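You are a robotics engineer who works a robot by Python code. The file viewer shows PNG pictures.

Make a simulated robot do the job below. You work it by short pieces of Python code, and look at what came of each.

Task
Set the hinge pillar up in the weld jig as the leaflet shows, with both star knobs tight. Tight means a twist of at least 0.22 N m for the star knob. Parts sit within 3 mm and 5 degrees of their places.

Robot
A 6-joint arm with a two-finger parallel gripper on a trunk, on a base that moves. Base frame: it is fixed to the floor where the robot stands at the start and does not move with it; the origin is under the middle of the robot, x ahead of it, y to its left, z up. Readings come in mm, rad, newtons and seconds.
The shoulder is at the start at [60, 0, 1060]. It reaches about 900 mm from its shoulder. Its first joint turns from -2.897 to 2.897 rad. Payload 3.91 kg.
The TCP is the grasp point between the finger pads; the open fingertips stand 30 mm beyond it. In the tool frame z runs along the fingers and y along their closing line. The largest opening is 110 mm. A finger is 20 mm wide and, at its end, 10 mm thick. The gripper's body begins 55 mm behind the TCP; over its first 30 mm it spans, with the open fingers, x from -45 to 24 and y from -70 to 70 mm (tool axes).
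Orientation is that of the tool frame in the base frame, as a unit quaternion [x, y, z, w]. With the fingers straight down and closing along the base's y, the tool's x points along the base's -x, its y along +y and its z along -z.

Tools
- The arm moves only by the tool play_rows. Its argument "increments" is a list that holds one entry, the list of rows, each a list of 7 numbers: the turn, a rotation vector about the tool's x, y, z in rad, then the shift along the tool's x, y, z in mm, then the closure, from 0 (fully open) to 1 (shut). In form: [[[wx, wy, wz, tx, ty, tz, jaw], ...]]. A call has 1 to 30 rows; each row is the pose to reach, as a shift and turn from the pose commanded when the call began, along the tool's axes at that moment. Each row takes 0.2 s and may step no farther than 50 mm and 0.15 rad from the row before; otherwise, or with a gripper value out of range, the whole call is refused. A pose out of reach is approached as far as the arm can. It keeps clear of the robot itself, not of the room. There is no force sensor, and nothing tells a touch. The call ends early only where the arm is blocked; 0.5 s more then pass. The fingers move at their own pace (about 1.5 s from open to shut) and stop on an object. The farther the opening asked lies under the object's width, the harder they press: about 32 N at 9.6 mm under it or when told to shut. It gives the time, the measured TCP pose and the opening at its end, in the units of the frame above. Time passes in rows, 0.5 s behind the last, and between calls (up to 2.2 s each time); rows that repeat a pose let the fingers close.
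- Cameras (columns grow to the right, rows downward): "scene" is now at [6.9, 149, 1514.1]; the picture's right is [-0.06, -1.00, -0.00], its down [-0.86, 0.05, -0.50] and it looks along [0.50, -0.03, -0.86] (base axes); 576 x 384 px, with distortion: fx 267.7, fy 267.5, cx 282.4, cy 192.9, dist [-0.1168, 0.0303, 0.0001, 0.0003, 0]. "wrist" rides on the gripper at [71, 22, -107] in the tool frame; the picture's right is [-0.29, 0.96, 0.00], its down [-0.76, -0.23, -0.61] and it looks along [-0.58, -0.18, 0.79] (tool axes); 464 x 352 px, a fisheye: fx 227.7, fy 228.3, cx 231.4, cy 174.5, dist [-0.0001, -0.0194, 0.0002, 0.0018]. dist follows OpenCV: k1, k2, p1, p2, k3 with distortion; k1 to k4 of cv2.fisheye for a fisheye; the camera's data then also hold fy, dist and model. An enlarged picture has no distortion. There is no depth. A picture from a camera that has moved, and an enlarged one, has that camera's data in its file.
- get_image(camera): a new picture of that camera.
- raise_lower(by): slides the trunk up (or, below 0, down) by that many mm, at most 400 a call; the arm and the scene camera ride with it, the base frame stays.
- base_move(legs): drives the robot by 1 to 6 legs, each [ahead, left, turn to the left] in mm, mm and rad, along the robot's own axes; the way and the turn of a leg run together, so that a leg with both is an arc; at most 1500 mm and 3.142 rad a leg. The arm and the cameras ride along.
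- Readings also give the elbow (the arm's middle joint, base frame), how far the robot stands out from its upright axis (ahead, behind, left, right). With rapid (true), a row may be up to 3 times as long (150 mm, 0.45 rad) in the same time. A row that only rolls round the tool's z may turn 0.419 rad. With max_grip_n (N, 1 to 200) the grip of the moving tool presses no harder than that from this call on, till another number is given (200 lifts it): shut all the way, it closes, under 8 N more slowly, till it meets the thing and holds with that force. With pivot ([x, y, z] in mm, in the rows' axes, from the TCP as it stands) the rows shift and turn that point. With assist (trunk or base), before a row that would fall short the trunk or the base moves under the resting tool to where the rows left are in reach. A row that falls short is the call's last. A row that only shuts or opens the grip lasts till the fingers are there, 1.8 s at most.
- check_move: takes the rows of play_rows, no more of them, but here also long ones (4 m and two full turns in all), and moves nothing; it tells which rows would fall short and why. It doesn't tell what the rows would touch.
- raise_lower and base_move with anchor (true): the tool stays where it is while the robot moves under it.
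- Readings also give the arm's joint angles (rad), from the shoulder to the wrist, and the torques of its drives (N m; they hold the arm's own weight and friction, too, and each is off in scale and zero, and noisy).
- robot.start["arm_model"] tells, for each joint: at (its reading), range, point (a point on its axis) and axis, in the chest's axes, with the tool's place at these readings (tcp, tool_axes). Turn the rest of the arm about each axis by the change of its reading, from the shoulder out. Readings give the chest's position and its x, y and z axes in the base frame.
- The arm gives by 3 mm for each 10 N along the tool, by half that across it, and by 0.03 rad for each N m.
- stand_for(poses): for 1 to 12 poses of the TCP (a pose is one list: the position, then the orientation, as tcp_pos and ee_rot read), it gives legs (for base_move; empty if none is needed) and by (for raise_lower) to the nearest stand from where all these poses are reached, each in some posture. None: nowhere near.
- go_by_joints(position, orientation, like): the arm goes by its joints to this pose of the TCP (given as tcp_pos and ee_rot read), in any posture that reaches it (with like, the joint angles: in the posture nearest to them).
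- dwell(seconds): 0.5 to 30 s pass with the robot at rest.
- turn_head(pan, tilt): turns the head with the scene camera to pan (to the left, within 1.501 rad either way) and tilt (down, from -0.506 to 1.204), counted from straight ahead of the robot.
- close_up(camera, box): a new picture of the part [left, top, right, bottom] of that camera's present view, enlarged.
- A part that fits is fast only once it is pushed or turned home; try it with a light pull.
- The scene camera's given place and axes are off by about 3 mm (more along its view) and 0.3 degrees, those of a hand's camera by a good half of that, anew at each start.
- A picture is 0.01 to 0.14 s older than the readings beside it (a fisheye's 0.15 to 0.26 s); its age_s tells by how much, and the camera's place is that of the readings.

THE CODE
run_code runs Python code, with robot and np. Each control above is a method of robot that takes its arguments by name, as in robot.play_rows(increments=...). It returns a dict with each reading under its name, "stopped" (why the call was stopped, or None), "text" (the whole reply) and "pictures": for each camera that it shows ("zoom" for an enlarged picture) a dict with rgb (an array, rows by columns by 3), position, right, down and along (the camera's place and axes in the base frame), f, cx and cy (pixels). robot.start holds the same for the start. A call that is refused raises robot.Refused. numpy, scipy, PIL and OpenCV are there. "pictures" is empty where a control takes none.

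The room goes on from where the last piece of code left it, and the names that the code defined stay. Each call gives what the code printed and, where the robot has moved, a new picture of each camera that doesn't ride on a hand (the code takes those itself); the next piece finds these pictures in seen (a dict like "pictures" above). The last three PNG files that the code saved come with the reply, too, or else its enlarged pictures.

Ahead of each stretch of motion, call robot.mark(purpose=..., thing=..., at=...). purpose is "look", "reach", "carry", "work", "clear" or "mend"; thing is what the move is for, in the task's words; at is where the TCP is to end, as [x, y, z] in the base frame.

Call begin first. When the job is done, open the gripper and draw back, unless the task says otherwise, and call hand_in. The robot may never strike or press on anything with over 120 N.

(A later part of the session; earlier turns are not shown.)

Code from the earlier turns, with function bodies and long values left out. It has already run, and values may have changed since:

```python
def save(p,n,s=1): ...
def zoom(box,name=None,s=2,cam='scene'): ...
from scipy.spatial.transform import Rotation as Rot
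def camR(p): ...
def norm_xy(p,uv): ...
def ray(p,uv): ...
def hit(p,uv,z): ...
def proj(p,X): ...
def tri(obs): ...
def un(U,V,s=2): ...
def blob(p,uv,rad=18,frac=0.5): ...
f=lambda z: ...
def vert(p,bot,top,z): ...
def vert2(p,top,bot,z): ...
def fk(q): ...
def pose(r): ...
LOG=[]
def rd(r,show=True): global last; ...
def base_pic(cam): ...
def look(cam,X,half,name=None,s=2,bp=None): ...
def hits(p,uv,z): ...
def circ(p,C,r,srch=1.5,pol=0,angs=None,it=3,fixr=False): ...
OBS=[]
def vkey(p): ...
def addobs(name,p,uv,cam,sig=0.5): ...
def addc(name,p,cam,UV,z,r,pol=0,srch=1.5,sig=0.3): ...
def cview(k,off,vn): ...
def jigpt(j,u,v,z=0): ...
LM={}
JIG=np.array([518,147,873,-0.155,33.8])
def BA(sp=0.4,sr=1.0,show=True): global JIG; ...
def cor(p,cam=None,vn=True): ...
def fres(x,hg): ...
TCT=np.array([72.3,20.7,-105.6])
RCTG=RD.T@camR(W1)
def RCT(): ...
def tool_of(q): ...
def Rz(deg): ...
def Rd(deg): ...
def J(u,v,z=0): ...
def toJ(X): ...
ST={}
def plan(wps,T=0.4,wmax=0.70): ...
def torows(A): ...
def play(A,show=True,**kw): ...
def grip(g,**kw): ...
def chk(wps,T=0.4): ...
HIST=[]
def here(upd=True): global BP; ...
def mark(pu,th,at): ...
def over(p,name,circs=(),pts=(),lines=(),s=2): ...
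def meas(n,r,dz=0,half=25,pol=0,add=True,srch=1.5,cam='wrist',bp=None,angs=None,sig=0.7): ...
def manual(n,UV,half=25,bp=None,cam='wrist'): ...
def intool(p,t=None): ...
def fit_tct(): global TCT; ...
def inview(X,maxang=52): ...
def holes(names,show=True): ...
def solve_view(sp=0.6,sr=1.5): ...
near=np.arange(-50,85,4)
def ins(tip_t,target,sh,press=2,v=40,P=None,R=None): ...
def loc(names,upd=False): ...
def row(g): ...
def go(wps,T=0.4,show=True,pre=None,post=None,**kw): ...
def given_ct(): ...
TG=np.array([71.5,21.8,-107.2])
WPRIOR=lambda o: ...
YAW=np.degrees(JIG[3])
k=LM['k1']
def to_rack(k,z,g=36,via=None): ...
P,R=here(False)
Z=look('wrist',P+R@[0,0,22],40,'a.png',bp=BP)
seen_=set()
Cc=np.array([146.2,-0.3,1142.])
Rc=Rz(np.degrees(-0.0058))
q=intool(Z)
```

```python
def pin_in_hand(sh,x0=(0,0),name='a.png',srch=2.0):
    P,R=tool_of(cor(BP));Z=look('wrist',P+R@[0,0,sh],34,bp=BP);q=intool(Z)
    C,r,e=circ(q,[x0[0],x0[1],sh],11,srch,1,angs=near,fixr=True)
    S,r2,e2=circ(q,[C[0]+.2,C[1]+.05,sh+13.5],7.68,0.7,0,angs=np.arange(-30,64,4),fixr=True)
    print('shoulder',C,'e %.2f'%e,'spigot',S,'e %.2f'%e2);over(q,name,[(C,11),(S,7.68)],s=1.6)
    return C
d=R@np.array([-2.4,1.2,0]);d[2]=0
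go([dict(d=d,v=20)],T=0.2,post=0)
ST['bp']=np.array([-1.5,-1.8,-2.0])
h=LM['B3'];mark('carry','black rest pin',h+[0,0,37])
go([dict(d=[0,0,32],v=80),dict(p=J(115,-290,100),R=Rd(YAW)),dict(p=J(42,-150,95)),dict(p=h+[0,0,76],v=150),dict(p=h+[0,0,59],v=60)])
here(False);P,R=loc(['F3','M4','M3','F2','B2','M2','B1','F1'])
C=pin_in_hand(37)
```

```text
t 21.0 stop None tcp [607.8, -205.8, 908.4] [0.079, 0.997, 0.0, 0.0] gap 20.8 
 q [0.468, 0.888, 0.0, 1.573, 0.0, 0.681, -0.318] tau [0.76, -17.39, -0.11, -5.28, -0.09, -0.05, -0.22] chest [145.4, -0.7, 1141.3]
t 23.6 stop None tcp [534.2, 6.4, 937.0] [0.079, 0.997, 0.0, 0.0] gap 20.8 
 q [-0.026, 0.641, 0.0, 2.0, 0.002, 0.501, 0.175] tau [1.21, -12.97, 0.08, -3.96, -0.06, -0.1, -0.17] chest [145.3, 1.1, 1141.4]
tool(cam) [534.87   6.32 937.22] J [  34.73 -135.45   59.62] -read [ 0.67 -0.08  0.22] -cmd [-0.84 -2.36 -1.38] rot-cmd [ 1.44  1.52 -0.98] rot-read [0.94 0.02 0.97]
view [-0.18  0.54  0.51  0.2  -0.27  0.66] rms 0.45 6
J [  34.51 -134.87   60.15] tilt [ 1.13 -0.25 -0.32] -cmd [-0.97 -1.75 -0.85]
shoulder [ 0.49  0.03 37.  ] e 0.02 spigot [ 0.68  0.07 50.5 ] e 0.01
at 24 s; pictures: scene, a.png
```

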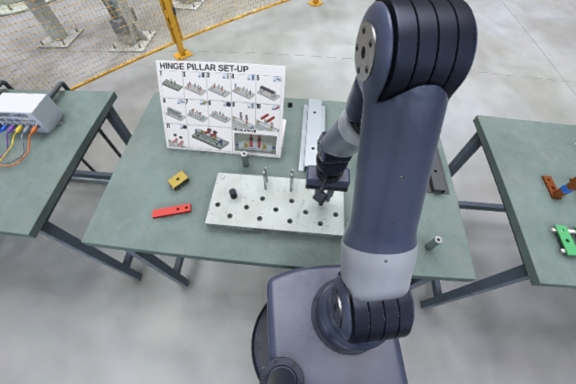

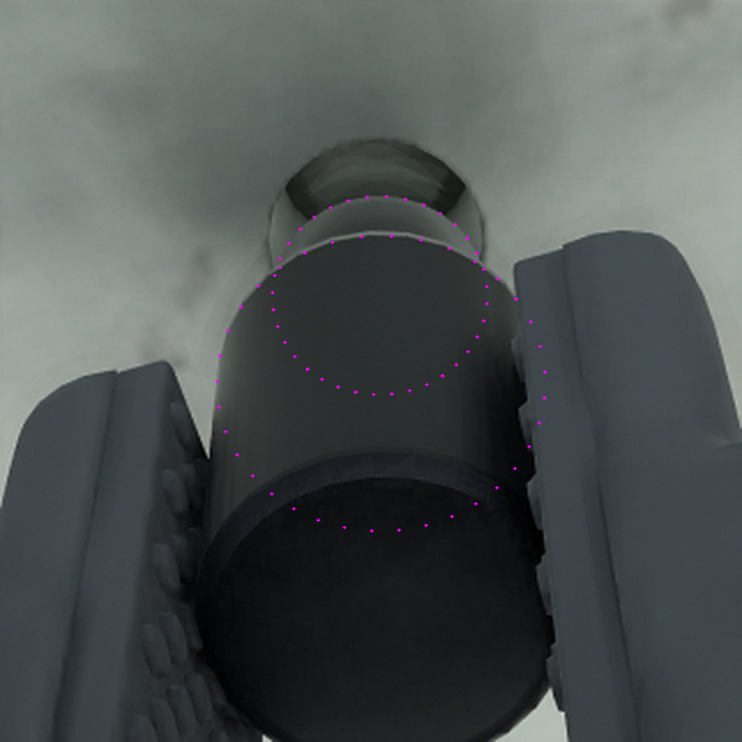

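```python
def seat(C,hn,sh,hl,th):
    mark('work',th,LM[hn]+[0,0,sh]);ins([C[0],C[1],sh+15],LM[hn],sh,press=2)
    here(False);P,R=loc(hl);ok=abs(toJ(P)[2]-sh)<1.2
    print('seated' if ok else 'NOT SEATED');assert ok
    ST['bp']=np.r_[(P-ST['P'])[:2],-1.6]
def hover_rack(n,z,via,th,g=36,up=36,hov=16):
    k=LM[n];kj=toJ(k);mark('reach',th,[k[0],k[1],z])
    go([dict(d=[0,0,up],v=120)]+via+[dict(p=J(kj[0]-8,kj[1]+12,z-877+64),R=Rd(YAW)),dict(p=[k[0],k[1],z+42],v=150),dict(p=[k[0],k[1],z+hov],v=80)],pre=g)
def see_pin(n,shz,name='a.png',x0=None):
    """pin's foot in the tool frame; shz: height of the rack's top"""
    P,R=here(False);zt=np.mean([P[2],last['tcp_pos'][2],ST['P'][2]-1.9])
    t=R.T@(LM[n]-P);sh=zt-shz
    Z=look('wrist',P+R@[0,0,sh-10],38,bp=BP);q=intool(Z)
    C,r,e=circ(q,[t[0],t[1],sh] if x0 is None else [*x0,sh],11,3.5,1,angs=near,fixr=True)
    print('foot',C,'e %.2f'%e,'zt',zt);over(q,name,[(C,11)],s=1.6)
    return C,zt,e
seat(C,'B3',37,['F3','M4','M3','F2','B2','M2'],'black rest pin')
hover_rack('k2',908.5,[dict(p=J(50,-170,95))],'black rest pin')
C,zt,e=see_pin('k2',871.5)
```

```text
lateral [-0.07 -0.21] dz -25.148258252739765
t 24.8 stop None tcp [534.3, 6.9, 915.3] [0.079, 0.997, 0.0, 0.0] gap 20.8 
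 q [-0.028, 0.71, 0.0, 1.995, 0.0, 0.438, 0.18] tau [0.71, -9.8, -0.09, -4.21, 0.15, -0.76, -0.22] chest [145.6, 0.7, 1142.1]
tool(cam) [533.8    6.87 915.66] J [  33.59 -135.08   38.06] -read [-0.5  -0.03  0.36] -cmd [-1.84 -1.6   2.21] rot-cmd [1.08 2.58 0.33] rot-read [0.58 1.08 2.28]
view [ 1.26  0.28  0.45 -0.73 -0.21 -0.33] rms 0.60 6
J [  34.82 -134.7    38.55] tilt [-0.15  0.87 -0.  ] -cmd [-0.57 -1.43  2.7 ]
NOT SEATED
Traceback (most recent call last):
  File "code34", line 17, in <module>
    seat(C,'B3',37,['F3','M4','M3','F2','B2','M2'],'black rest pin')
    ~~~~^^^^^^^^^^^^^^^^^^^^^^^^^^^^^^^^^^^^^^^^^^^^^^^^^^^^^^^^^^^^
  File "code34", line 4, in seat
    print('seated' if ok else 'NOT SEATED');assert ok
                                                   ^^
AssertionError
at 25 s; pictures: scene, 129_zoom.png, 130_zoom.png, 131_zoom.png
```

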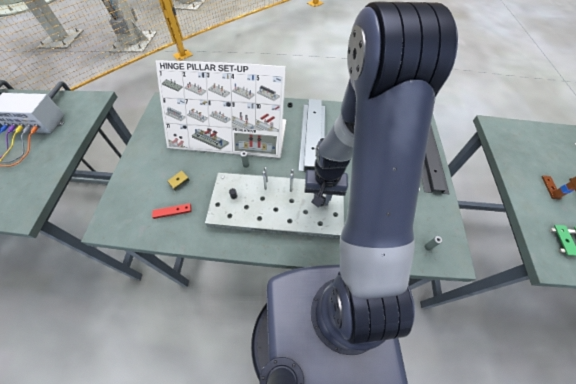

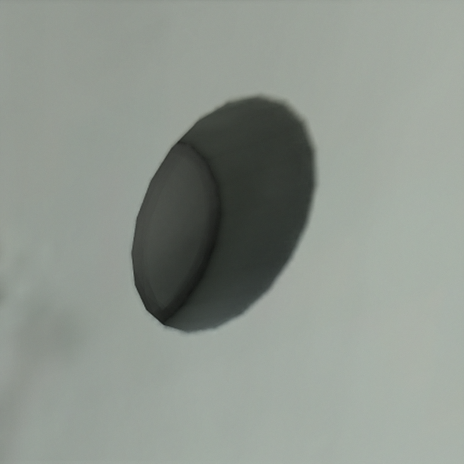

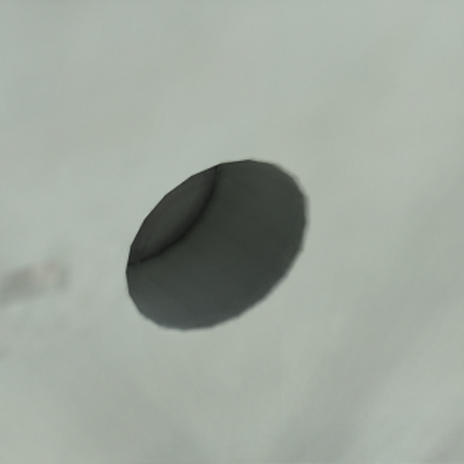

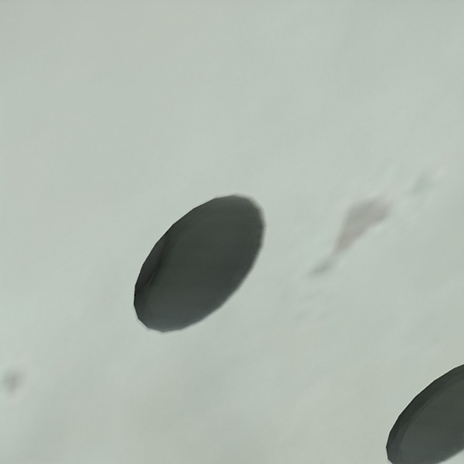

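```python
Z=look('wrist',LM['B3']+[-5,0,0],24,bp=BP);q=cor(Z)
C,r,e=circ(q,LM['B3'],11,1.5,angs=np.arange(100,225,4),fixr=True);print(toJ(C),e)
over(q,'a.png',[(LM['B3'],11)])
Z2=look('scene',LM['B3']+[0,0,10],14,'b.png')
```

```text
[  34.99 -134.83    0.  ] 0.02661305968090133
at 25 s; pictures: a.png, b.png
```

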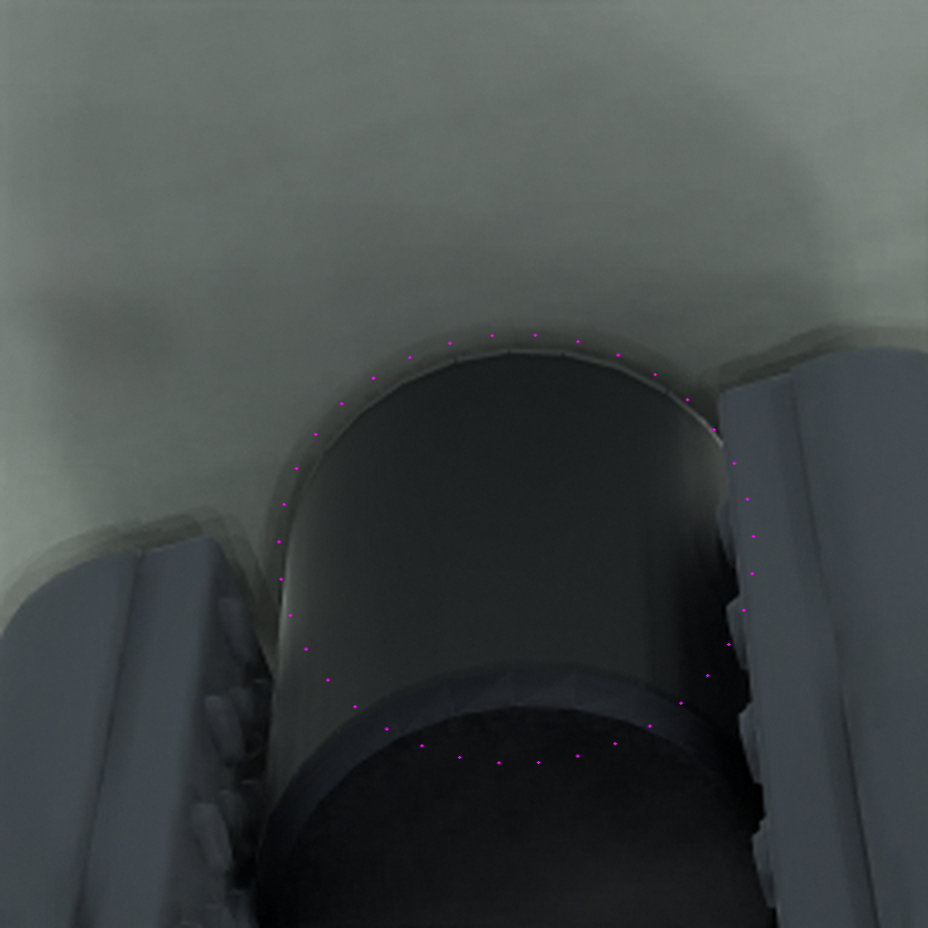

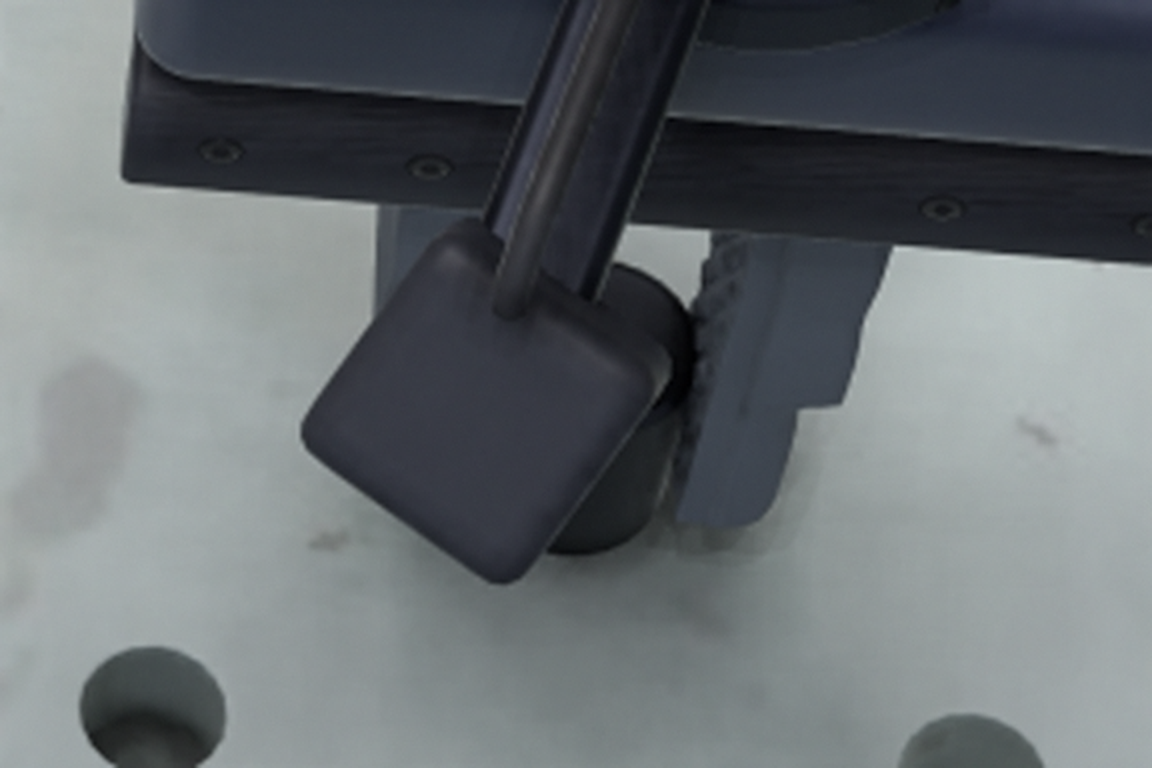

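```python
mark('work','black rest pin',LM['B3']+[0,0,37])
go([dict(d=[0,0,-2.5],v=15)],T=0.2)
here(False);holes(['F3','M4','M3','F2','B2','M2']);solve_view();P,R=tool_of(cor(BP));print(toJ(P),P-ST['P'])
Z=look('wrist',LM['B3']+[-5,0,0],24,bp=BP);q=cor(Z)
C,r,e=circ(q,LM['B3'],11,1.5,angs=np.arange(100,225,4),fixr=True);print(toJ(C),e)
print(circ(intool(Z),[0.5,0,37],11,1.2,angs=near,fixr=True),circ(intool(Z),[0.5,0,7],10,.7,angs=near,fixr=True))
over(q,'a.png',[(LM['B3'],11)])
```

```text
t 25.3 stop None tcp [534.3, 6.9, 915.3] [0.079, 0.997, 0.0, -0.001] gap 20.8 
 q [-0.028, 0.71, 0.0, 1.993, 0.0, 0.438, 0.18] tau [0.32, -9.9, -0.12, -3.79, 0.05, -0.7, -0.19] chest [145.4, 0.7, 1142.0]
tool(cam) [535.07   7.06 916.14] J [  34.81 -134.69   38.54] -read [0.77 0.16 0.84] -cmd [-0.58 -1.41  5.19] rot-cmd [ 0.55  2.42 -0.02] rot-read [-0.11 -1.07  1.93]
F3:[-1.3 -0.2] r8.03 e0.07; M4:[-1.2 -0.2] r8.09 e0.04; M3:[-1.3 -0.1] r8.05 e0.05; F2:[-1.3 -0. ] r8.09 e0.03; B2:[-1.1 -0. ] r8.10 e0.05; M2:[-1.2  0. ] r8.10 e0.03
view [ 1.24  0.23  0.1  -0.43 -0.39 -0.23] rms 1.75 12
[  34.81 -134.69   38.19] [-0.58 -1.41  4.84]
[  34.7  -134.89    0.  ] 0.09594028192843762
(array([ 0.48,  0.02, 37.  ]), 11, 0.062475714027739215) (array([0.79, 0.22, 7.  ]), 10, 0.029983404059025)
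at 25 s; pictures: scene, a.png
```

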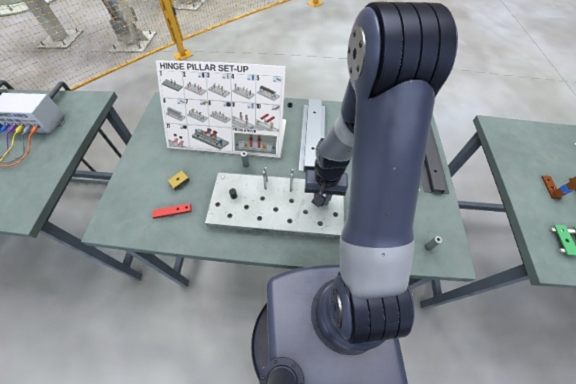

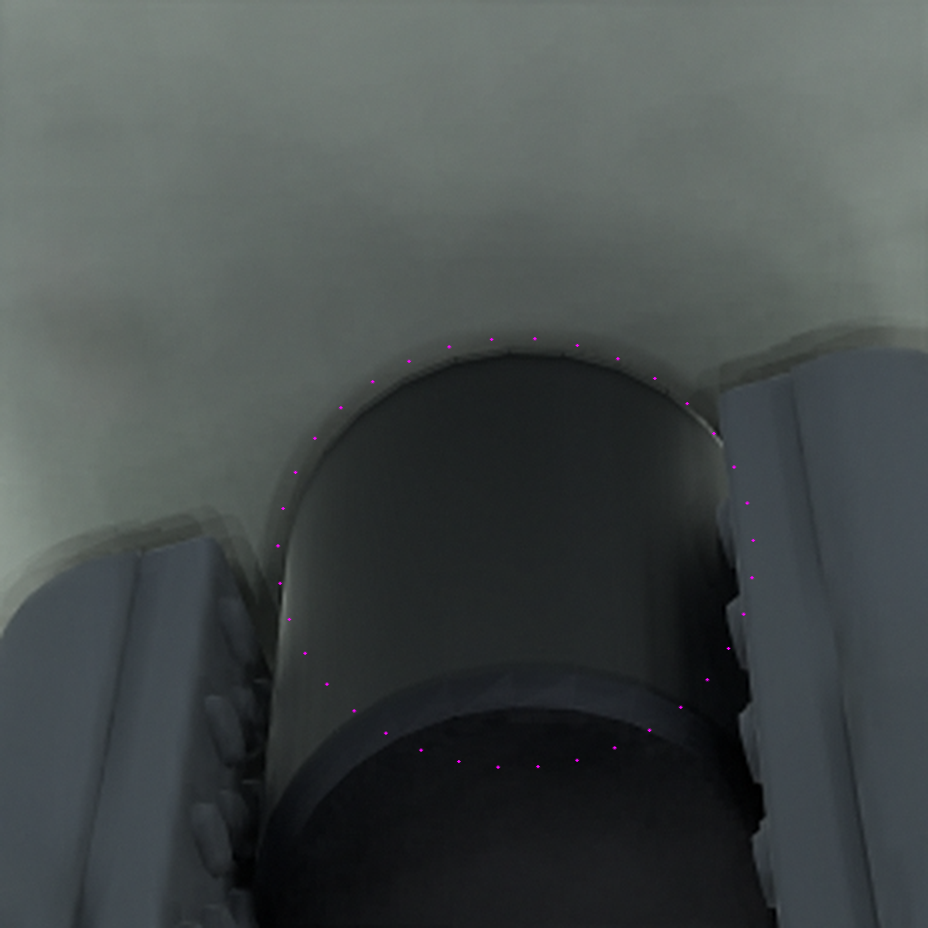

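```python
r=rd(robot.dwell(seconds=0.5))
def holes(names,show=True):
    o=[];k=vkey(BP);OBS[:]=[x for x in OBS if not(x[1]==k and x[0] in names)]
    for n in names:
        if not inview(LM[n]):continue
        p=look('wrist',LM[n],22,bp=BP);q=cor(p,vn=False)
        C,rr,e=circ(q,LM[n],8,3.0,1)
        ok=e<0.08 and abs(rr-8)<0.25
        o.append(f"{n}:{np.round((C-LM[n])[:2],1)} r{rr:.2f} e{e:.2f}{'' if ok else ' X'}")
        if ok:addobs(n,p,proj(q,C)[0],'wrist',0.7)
    if show:print('; '.join(o))
here(False);P,R=loc(['F3','M4','M3','F2','B2','M2'])
Z=look('wrist',LM['B3']+[-5,0,0],24,bp=BP);q=cor(Z)
C,r,e=circ(q,LM['B3'],11,1.5,angs=np.arange(100,225,4),fixr=True);print(toJ(C),e)
over(q,'a.png',[(LM['B3'],11)],s=1.5)
```

```text
t 25.8 stop None tcp [534.3, 6.9, 915.3] [0.079, 0.997, 0.0, -0.001] gap 20.8 
 q [-0.028, 0.71, 0.0, 1.993, 0.0, 0.438, 0.18] tau [0.29, -9.82, -0.12, -3.9, 0.07, -0.83, -0.21] chest [145.4, 0.7, 1141.9]
tool(cam) [535.07   7.06 915.79] J [  34.81 -134.7    38.19] -read [0.77 0.16 0.49] -cmd [-0.58 -1.41  4.84] rot-cmd [0.79 2.26 0.08] rot-read [ 0.14 -1.23  2.03]
view [ 1.22  0.15 -0.26  0.11 -0.49 -0.19] rms 0.44 6
J [  34.81 -134.72   37.82] tilt [0.84 0.67 0.12] -cmd [-0.58 -1.44  4.47]
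[  34.61 -134.8     0.  ] 0.05711099268676367
at 26 s; pictures: scene, a.png
```

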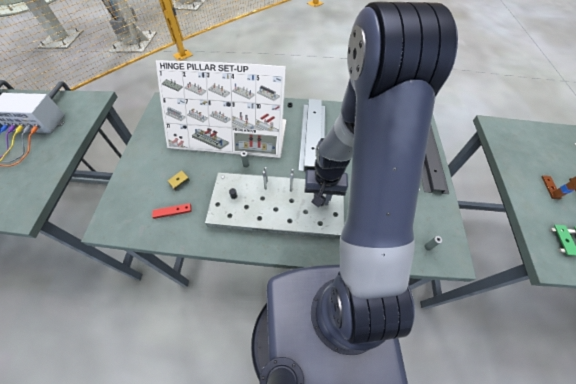

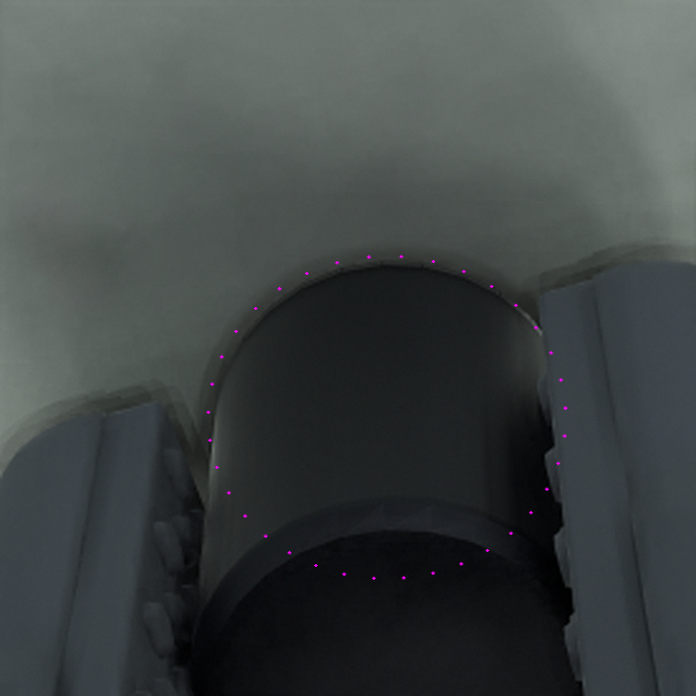

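```python
def hover_rack(n,z,via,th,g=36,up=36,hov=16):
    k=LM[n];kj=toJ(k);mark('reach',th,[k[0],k[1],z])
    go([dict(d=[0,0,up],v=120)]+via+[dict(p=J(kj[0]-8,kj[1]+12,z-877+64),R=Rd(YAW)),dict(p=[k[0],k[1],z+42],v=150),dict(p=[k[0],k[1],z+hov],v=80)],pre=g)
def see_pin(n,shz,name='a.png',x0=None):
    P,R=here(False);zt=np.mean([P[2],last['tcp_pos'][2],(Cc+Rc@fk(last['joint angles'])[0])[2]-0.5])
    t=R.T@(LM[n]-P);sh=zt-shz
    Z=look('wrist',P+R@[0,0,sh-10],38,bp=BP);q=intool(Z)
    C,r,e=circ(q,[t[0],t[1],sh] if x0 is None else [*x0,sh],11,3.5,1,angs=near,fixr=True)
    print('foot',C,'e %.2f'%e,'zt',zt);over(q,name,[(C,11)],s=1.6)
    return C,zt,e
ST['bp']=np.array([-0.8,-1.6,-1.0])
hover_rack('k2',908.5,[dict(p=J(50,-170,95))],'black rest pin')
C,zt,e=see_pin('k2',871.5)
sb=base_pic('scene')
for n in ('B0','B3'):
    q=cor(look('scene',LM[n]+[0,0,20],12,bp=sb));T_,r_,e_=circ(q,LM[n]+[0,0,29],11,1.2,0,angs=np.arange(-80,85,5),fixr=True);print(n,toJ(T_),e_)
    over(q,f'{n}.png',[(LM[n]+[0,0,29],11),(LM[n],11)],s=1.2)
```

```text
t 29.0 stop None tcp [601.5, -257.2, 923.2] [0.079, 0.997, 0.0, -0.001] gap 36.0 
 q [0.569, 0.888, 0.0, 1.501, -0.002, 0.752, -0.417] tau [0.54, -18.34, 0.0, -5.43, -0.13, -0.11, -0.14] chest [145.9, 0.2, 1141.9]
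tool(cam) [ 599.71 -256.46  924.  ] J [ 139.66 -384.95   46.4 ] -read [-1.79  0.74  0.8 ] -cmd [-0.59 -1.64 -1.5 ] rot-cmd [-0.1   1.05 -1.26] rot-read [-0.76 -2.44  0.69]
foot [ 1.83  0.03 52.21] e 0.04 zt 923.7095912936011
B0 [ 32.97 134.65  29.  ] 0.032114545959915475
B3 [  33.69 -134.97   29.  ] 0.024232326010906746
at 29 s; pictures: scene, a.png, B0.png, B3.png
```

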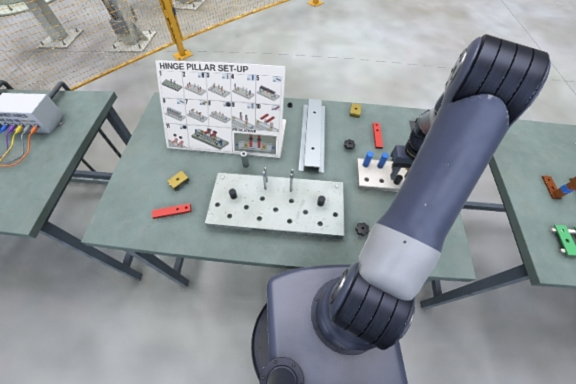

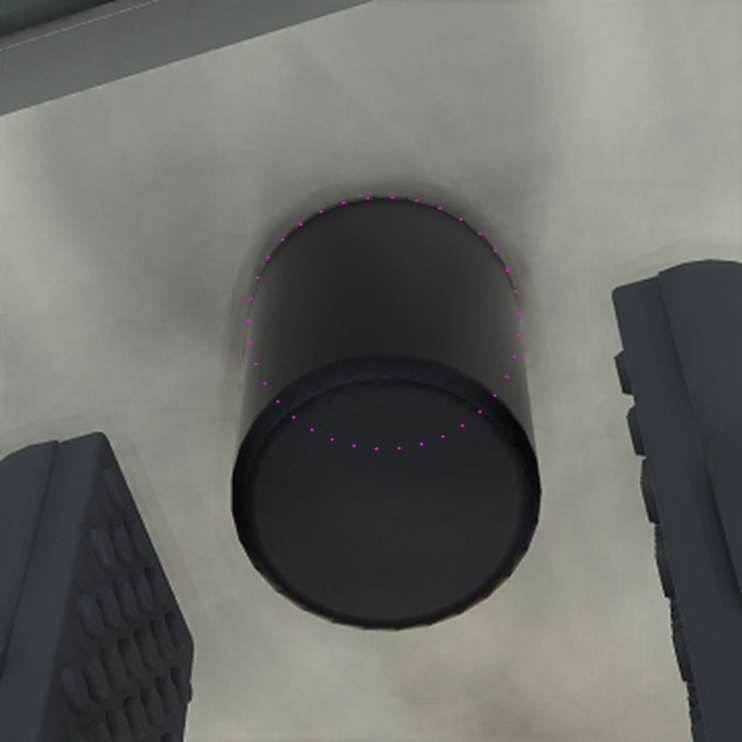

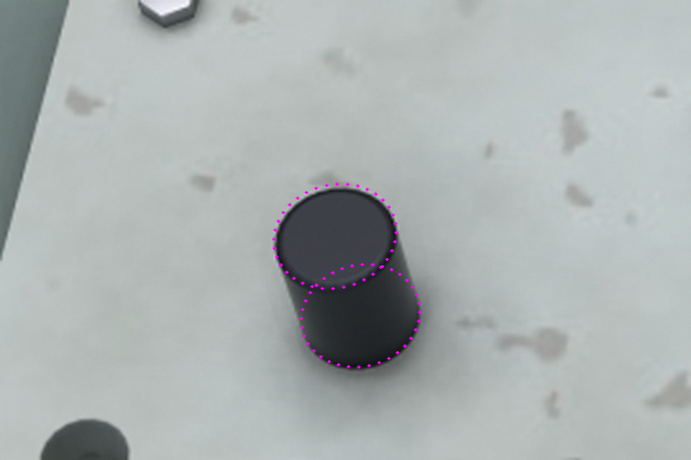

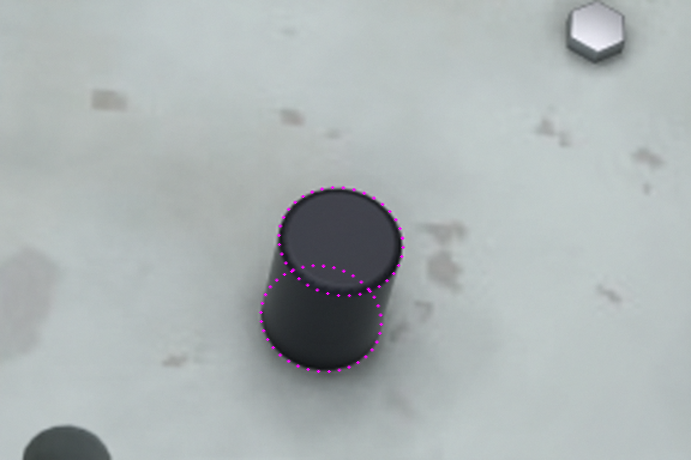

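```python
def take(C,zt,z,th):
    P,R=tool_of(cor(BP));d=R@np.array([C[0],C[1],0]);d[2]=0
    mark('reach',th,[P[0]+d[0],P[1]+d[1],z])
    go([dict(d=d+[0,0,-4],v=40),dict(d=[0,0,z-zt+4],v=60)],T=0.3,post=0)
def carry_pin(hn,sh,via,th,up=32):
    h=LM[hn];mark('carry',th,h+[0,0,sh])
    go([dict(d=[0,0,up],v=80)]+via+[dict(p=h+[0,0,sh+40],R=Rd(YAW),v=170),dict(p=h+[0,0,sh+22],v=60)])
take(C,zt,908.5,'black rest pin');assert 19<last['finger_gap']<23
ST['bp']=np.array([-0.3,-1.4,-1.4])
carry_pin('F0',37,[dict(p=J(115,-330,102),R=Rd(YAW)),dict(p=J(-25,110,102))],'black rest pin')
here(False);P,R=loc(['M0','M1','F1','B1','M2','F2','B2'])
C=pin_in_hand(37)
```

```text
t 30.7 stop None tcp [597.4, -255.7, 908.6] [0.079, 0.997, 0.0, -0.001] gap 20.8 
 q [0.569, 0.92, 0.0, 1.51, -0.002, 0.716, -0.417] tau [0.74, -18.37, -0.2, -5.94, -0.14, -0.02, -0.18] chest [145.9, 0.2, 1141.9]
t 35.4 stop None tcp [508.7, 285.6, 936.8] [0.079, 0.997, -0.001, -0.001] gap 20.8 
 q [-0.756, 0.77, 0.0, 1.703, 0.002, 0.67, 0.904] tau [1.14, -16.78, -0.1, -5.31, -0.03, -0.14, -0.25] chest [146.3, 1.6, 1142.5]
tool(cam) [509.07 283.77 938.03] J [-33.92 134.61  60.43] -read [ 0.37 -1.83  1.23] -cmd [-0.29 -1.8   0.03] rot-cmd [-0.94  2.54 -0.86] rot-read [ 0.4  -1.11  1.09]
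view [ 0.76  1.33 -1.19  0.86  0.29  1.  ] rms 0.27 6
J [-33.4  136.2   59.19] tilt [-0.58  1.33  0.14] -cmd [ 0.48 -0.31 -1.21]
shoulder [ 0.32 -1.15 37.  ] e 0.46 spigot [ 0.34 -2.01 50.5 ] e 0.22
at 35 s; pictures: scene, a.png
```

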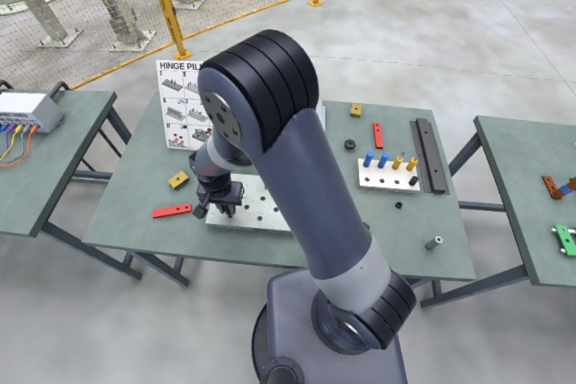

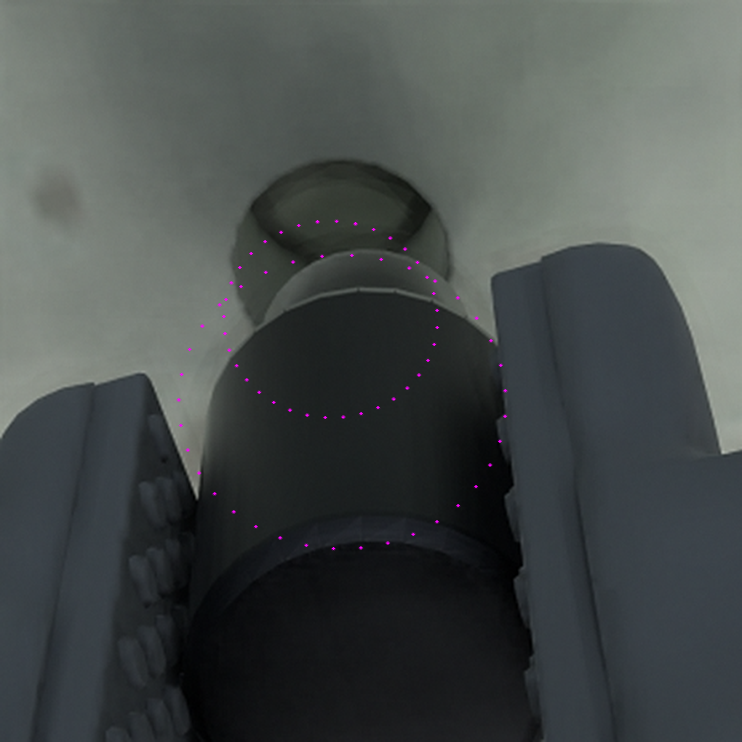

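```python
def pin_in_hand(sh,name='a.png'):
    P,R=tool_of(cor(BP));Z=look('wrist',P+R@[0,0,sh],34,bp=BP);q=intool(Z);best=[]
    for x in (-3,-1.5,0,1.5,3):
        C,r,e=circ(q,[x,0,sh],11,1.2,1,angs=near,fixr=True)
        S,r2,e2=circ(q,[C[0]+.2,C[1]+.05,sh+13.5],7.68,0.7,0,angs=np.arange(-30,64,4),fixr=True)
        best.append((e+e2+0.05*abs(C[1])+0.05*np.linalg.norm((S-C)[:2]),C,S,e,e2))
    _,C,S,e,e2=min(best,key=lambda b:b[0])
    print('shoulder',C,'e %.2f'%e,'spigot',S,'e %.2f'%e2);over(q,name,[(C,11),(S,7.68)],s=1.6)
    return C
C=pin_in_hand(37)
for l in LOG[-4:]:
    t,Rf,_=fk(l['joint angles']);print(Cc+Rc@t,l['tcp_pos'],Rot.from_matrix(Rc@Rf@Rd(YAW).T).as_rotvec()*1e3)
print(toJ(P+R@[C[0],C[1],52]))
```

```text
shoulder [-2.61 -0.2  37.  ] e 0.04 spigot [-2.43 -0.13 50.5 ] e 0.01
[536.22   6.75 915.86] [534.3, 6.9, 915.3] [-0.11 -0.72 -1.61]
[ 601.54 -257.08  924.42] [601.5, -257.2, 923.2] [-1.61  0.14 -0.15]
[ 598.07 -254.82  907.57] [597.4, -255.7, 908.6] [ 1.16  4.3  -0.1 ]
[510.51 283.45 937.12] [508.7, 285.6, 936.8] [-0.15  1.74  0.83]
[-30.85 135.96   7.19]
at 35 s; pictures: a.png
```

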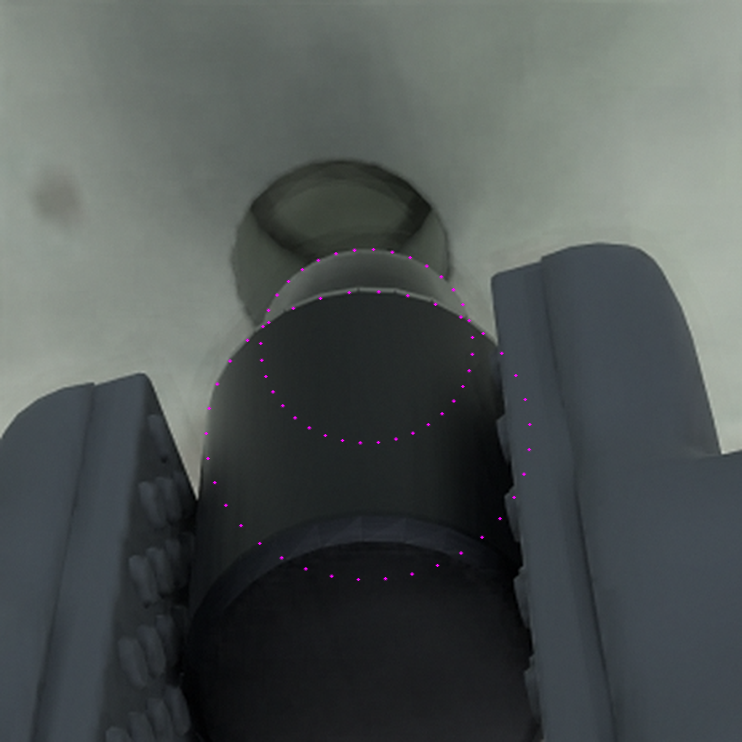

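```python
def fixz(C):
    # slide along the line of sight till the pin is centred between the pads
    d=C-TCT;t=(-0.015-C[1])/d[1];t=np.clip(t,-2.5/d[2],2.5/d[2]);return C+t*d
C=fixz(C);print(C)
def approach(tip_t,target,above=2.0,v=20):
    P,R=tool_of(cor(BP));d=target+[0,0,above]-(P+R@np.array(tip_t));print('approach',d)
    go([dict(d=d,v=v)],T=0.3)
approach(C+[0,0,15],LM['F0'])
here(False);P,R=loc(['M0','M1','F1','B1','M2','F2','B2'])
print(toJ(P+R@(C+[0,0,15])))
Z=look('wrist',P+R@[0,0,42],30,'a.png',s=1.5,bp=BP)
```

```text
[-1.93 -0.01 35.7 ]
approach [-2.61 -0.75 -6.49]
t 36.7 stop None tcp [505.7, 283.0, 929.7] [0.078, 0.997, -0.001, -0.001] gap 20.8 
 q [-0.761, 0.78, 0.0, 1.716, 0.002, 0.648, 0.909] tau [1.45, -16.13, 0.01, -5.55, -0.06, -0.11, -0.21] chest [146.3, 1.7, 1142.5]
tool(cam) [505.48 282.53 929.72] J [-37.27 132.82  52.12] -read [-0.22 -0.47  0.02] -cmd [-1.27 -2.3  -1.79] rot-cmd [-1.72  3.08  1.21] rot-read [-0.38 -0.57  1.17]
view [ 0.78  0.73  0.08  0.94 -0.48 -1.16] rms 0.26 5
J [-36.6  133.69  52.2 ] tilt [-1.28  1.09  0.05] -cmd [-0.47 -1.54 -1.71]
[-34.72 133.6    1.49]
at 37 s; pictures: scene, a.png
```

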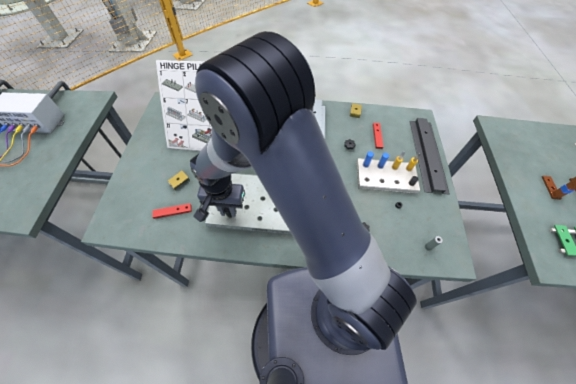

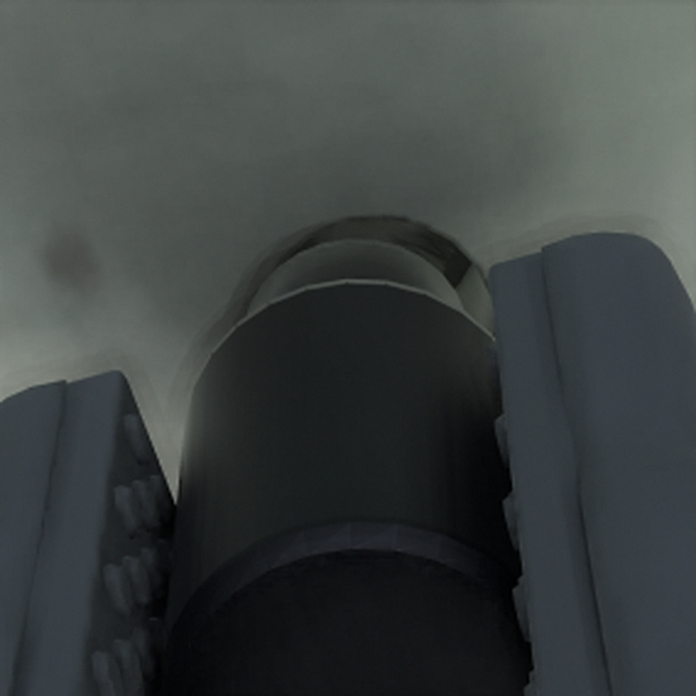

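```python
TR=[]
_play=play
def play(A,show=True,**kw):
    A0=row(ST['gap']);r=_play(A,show,**kw);TR.append((np.vstack([A0,A]),LOG[-1]));return r
def ins(tip_t,target,sh,press=2,v=40,k=0.55):
    P,R=tool_of(cor(BP));tip=P+R@np.array(tip_t);d=(target-tip)*k;dz=target[2]+sh-press-P[2]
    print('lateral',d[:2],'dz',dz)
    return go([dict(d=[d[0],d[1],-1],v=8),dict(d=[0,0,dz+1],v=v)],T=0.3)
def seat(C,hn,hl,th,k=0.55):
    sh=C[2];mark('work',th,LM[hn]+[0,0,sh]);ins([C[0],C[1],sh+15],LM[hn],sh,press=2.5,v=30,k=k)
    here(False);P,R=loc(hl);e=toJ(P+R@C);print('foot',e);ok=abs(e[2])<1.6
    print('seated' if ok else 'NOT SEATED');assert ok
seat(C,'F0',['M0','M1','F1','B1','M2','F2','B2'],'black rest pin')
Z=look('wrist',LM['F0']+[-5,0,0],24,bp=BP);over(cor(Z),'a.png',[(LM['F0'],11)],s=1.5)
```

```text
lateral [0.51 0.7 ] dz -18.99653185820398
t 38.1 stop None tcp [507.8, 284.0, 914.1] [0.079, 0.997, 0.0, -0.001] gap 20.8 
 q [-0.759, 0.824, 0.0, 1.709, 0.003, 0.609, 0.908] tau [-0.08, -13.57, -0.07, -3.77, -0.02, -0.11, -0.16] chest [146.1, 1.5, 1142.6]
tool(cam) [507.32 283.77 913.57] J [-35.64 134.34  35.97] -read [-0.48 -0.23 -0.53] -cmd [ 0.07 -1.75  1.05] rot-cmd [-0.08  1.6   0.74] rot-read [-0.74 -1.9   2.69]
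view [ 0.11  0.31  0.01 -0.15  0.15 -0.01] rms 0.26 4
J [-35.59 134.64  35.97] tilt [-0.73  0.24  0.73] -cmd [ 0.16 -1.45  1.06]
foot [-33.67 134.6    0.27]
seated
at 38 s; pictures: scene, a.png
```

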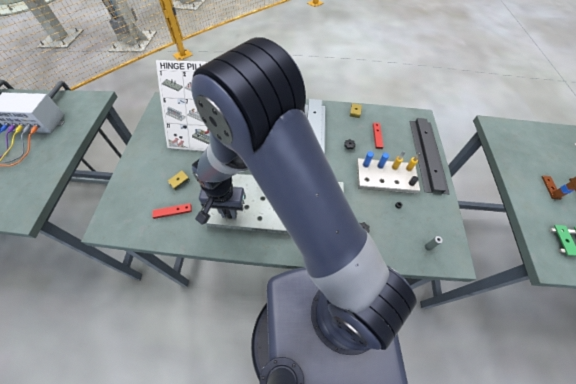

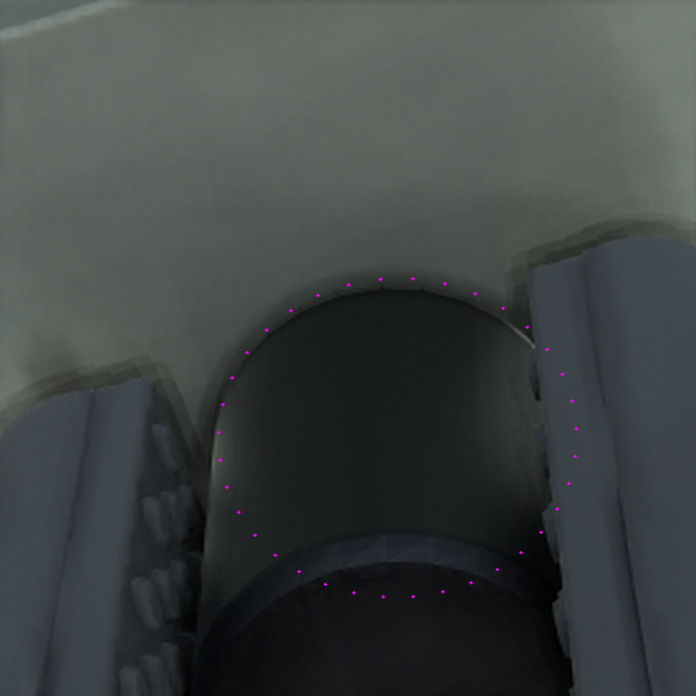

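```python
def shrink(d):
    d=np.array(d,float);n=np.linalg.norm(d[:2]);d[:2]*=max(0.5,1-1.0/max(n,1e-6));return d
def take(C,zt,z,th):
    P,R=tool_of(cor(BP));d=R@np.array([C[0],C[1],0]);d[2]=0
    mark('reach',th,[P[0]+d[0],P[1]+d[1],z])
    go([dict(d=shrink(d)+[0,0,-4],v=40),dict(d=[0,0,z-zt+4],v=60)],T=0.3,post=0)
ST['bp']=np.array([-0.5,-1.7,-1.6])
hover_rack('k3',908.5,[dict(p=J(-28,110,98))],'black rest pin')
C,zt,e=see_pin('k3',871.5)
```

```text
t 43.5 stop None tcp [591.2, -305.6, 925.0] [0.079, 0.997, 0.0, -0.001] gap 36.0 
 q [0.661, 0.92, 0.0, 1.422, -0.002, 0.799, -0.51] tau [0.69, -18.83, 0.01, -6.1, -0.14, -0.15, -0.15] chest [145.9, 0.6, 1142.6]
tool(cam) [ 592.11 -305.61  925.33] J [ 139.8  -434.69   47.73] -read [ 0.91 -0.01  0.33] -cmd [-0.08 -1.6  -0.77] rot-cmd [0.84 1.74 0.94] rot-read [ 0.19 -1.76  2.89]
foot [-0.29  0.7  53.75] e 0.03 zt 925.2506949840403
at 44 s; pictures: scene, a.png
```

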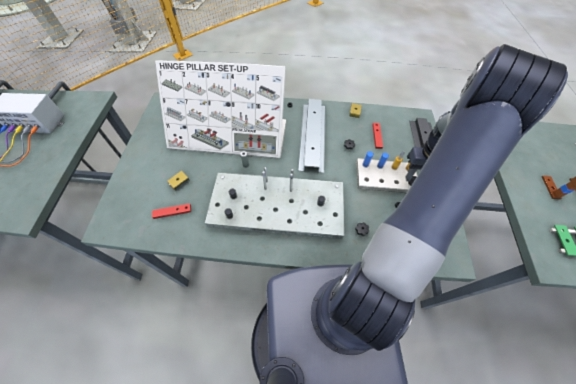

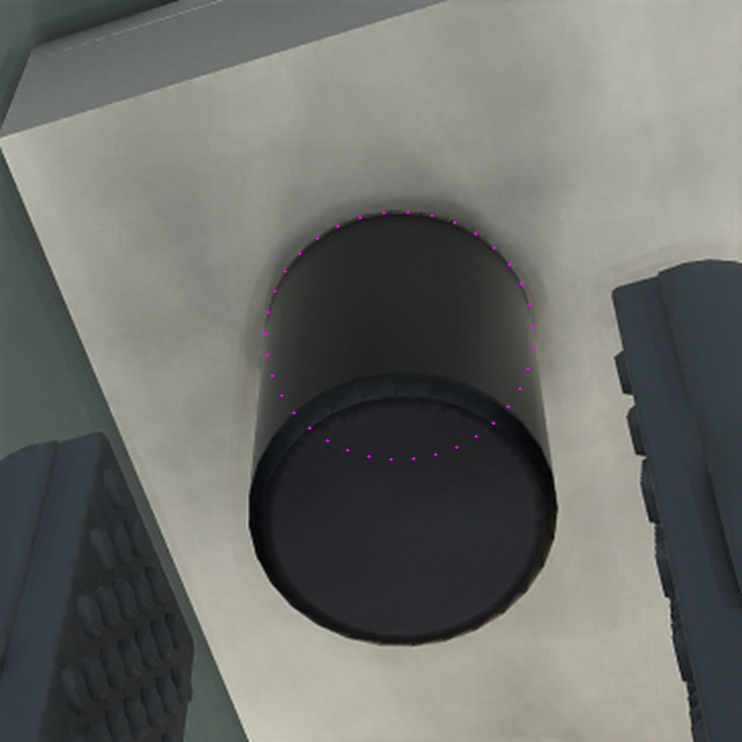

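```python
def carry_pin(hn,C,via,th,up=32):
    h=LM[hn]-Rd(YAW)@C;mark('carry',th,h)
    go([dict(d=[0,0,up],v=80)]+via+[dict(p=h+[0,0,42],R=Rd(YAW),v=170),dict(p=h+[0,0,20],v=50)])
take(C,zt,908.5,'black rest pin');assert 19<last['finger_gap']<23
here(False);C=fixz(pin_in_hand(37));print(C)
ST['bp']=np.array([-0.7,-1.2,-1.1])
carry_pin('F3',C,[dict(p=J(115,-390,100),R=Rd(YAW)),dict(p=J(-24,-150,98))],'black rest pin')
here(False);P,R=loc(['M4','M3','F2','B2','M2','F1','B1'])
C=fixz(pin_in_hand(37));print(C,toJ(P+R@(C+[0,0,15])))
```

```text
t 45.3 stop None tcp [591.1, -304.3, 908.4] [0.079, 0.997, -0.001, -0.001] gap 21.1 
 q [0.661, 0.955, 0.0, 1.422, -0.003, 0.766, -0.508] tau [-0.41, -18.49, -0.16, -5.04, 0.12, 0.14, -0.14] chest [145.8, 0.4, 1142.6]
tool(cam) [ 589.75 -304.16  909.14] J [ 137.24 -433.62   31.54] -read [-1.35  0.14  0.74] -cmd [-2.64 -0.46 -0.21] rot-cmd [-0.44  3.66 -0.65] rot-read [0.89 0.01 1.31]
shoulder [-0.14 -0.82 37.  ] e 0.14 spigot [ 0.5 -1.2 50.5] e 0.15
[ 1.13 -0.45 34.5 ]
t 49.2 stop None tcp [468.7, 18.2, 932.1] [0.078, 0.997, 0.0, -0.001] gap 21.1 
 q [-0.072, 0.581, 0.0, 2.203, 0.0, 0.36, 0.222] tau [1.26, -10.57, -0.19, -3.55, -0.07, -0.1, -0.17] chest [145.2, 0.5, 1141.2]
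tool(cam) [468.93  18.62 932.3 ] J [ -32.32 -133.56   54.7 ] -read [0.23 0.42 0.2 ] -cmd [-0.01 -0.31 -0.9 ] rot-cmd [-0.05  4.07 -0.11] rot-read [-0.71  0.58 -0.15]
view [ 0.25 -0.66  0.63 -0.27 -0.6   0.16] rms 0.22 5
J [ -31.9  -134.18   55.38] tilt [-0.82  1.97  0.05] -cmd [ 0.31 -0.98 -0.22]
shoulder [-1.53 -0.11 37.  ] e 0.02 spigot [-1.35 -0.09 50.5 ] e 0.02
[-1.19 -0.02 36.34] [ -30.81 -134.25    4.03]
at 49 s; pictures: scene, a.png
```

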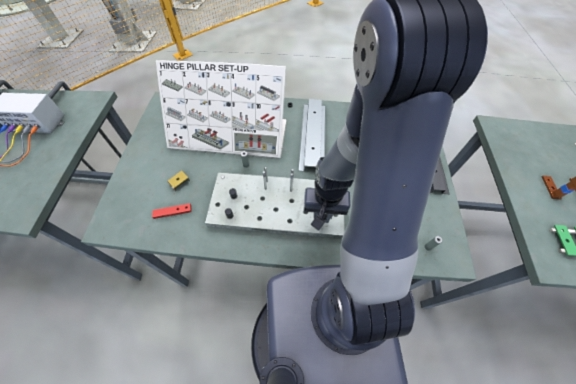

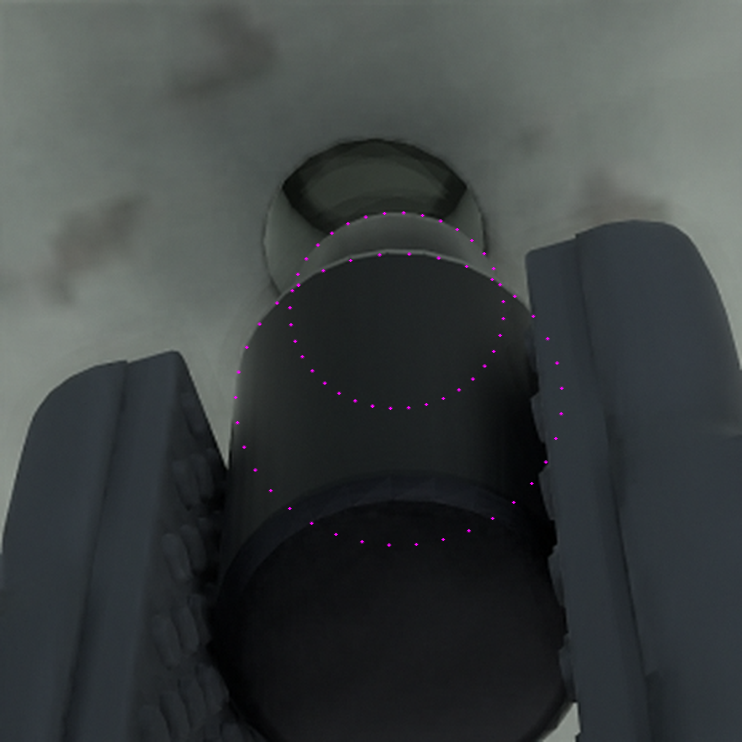

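```python
def approach(tip_t,target,above=1.8,v=15):
    P,R=tool_of(cor(BP));d=target+[0,0,above]-(P+R@np.array(tip_t));print('approach',d)
    go([dict(d=shrink(d),v=v)],T=0.3)
def put_pin(C,hn,hl,th):
    P,R=tool_of(cor(BP));e=(P+R@(C+[0,0,15])-LM[hn])[:2]
    if np.linalg.norm(e)>1.3:
        approach(C+[0,0,15],LM[hn]);here(False);P,R=loc(hl);e=(P+R@(C+[0,0,15])-LM[hn])[:2];print('left',e)
        assert np.linalg.norm(e)<1.8
    seat(C,hn,hl,th)
put_pin(C,'F3',['M4','M3','F2','B2','M2','F1','B1'],'black rest pin')
Z=look('wrist',LM['F3']+[-5,0,0],24,bp=BP);over(cor(Z),'a.png',[(LM['F3'],11)],s=1.5)
```

```text
approach [-3.26 -0.24 -2.23]
t 50.1 stop None tcp [466.2, 17.4, 929.5] [0.079, 0.997, 0.0, -0.001] gap 21.1 
 q [-0.073, 0.59, 0.0, 2.208, 0.0, 0.346, 0.223] tau [0.9, -10.61, -0.22, -2.91, -0.13, -0.15, -0.14] chest [145.1, 0.5, 1141.2]
tool(cam) [467.02  17.67 928.81] J [ -34.06 -134.8    51.21] -read [ 0.82  0.27 -0.69] -cmd [ 0.35 -1.09 -2.16] rot-cmd [-0.47  2.7   1.3 ] rot-read [-1.12 -0.79  3.25]
view [ 0.99  0.14  1.5   0.57 -0.8  -0.74] rms 0.34 5
J [ -33.04 -134.49   52.74] tilt [-0.4   0.4   0.56] -cmd [ 1.4  -0.94 -0.62]
left [2.17 0.14]
Traceback (most recent call last):
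  File "code45", line 10, in <module>
    put_pin(C,'F3',['M4','M3','F2','B2','M2','F1','B1'],'black rest pin')
    ~~~~~~~^^^^^^^^^^^^^^^^^^^^^^^^^^^^^^^^^^^^^^^^^^^^^^^^^^^^^^^^^^^^^^
  File "code45", line 8, in put_pin
    assert np.linalg.norm(e)<1.8
           ^^^^^^^^^^^^^^^^^^^^^
AssertionError
at 50 s; pictures: scene, 220_zoom.png, 221_zoom.png, 222_zoom.png
```

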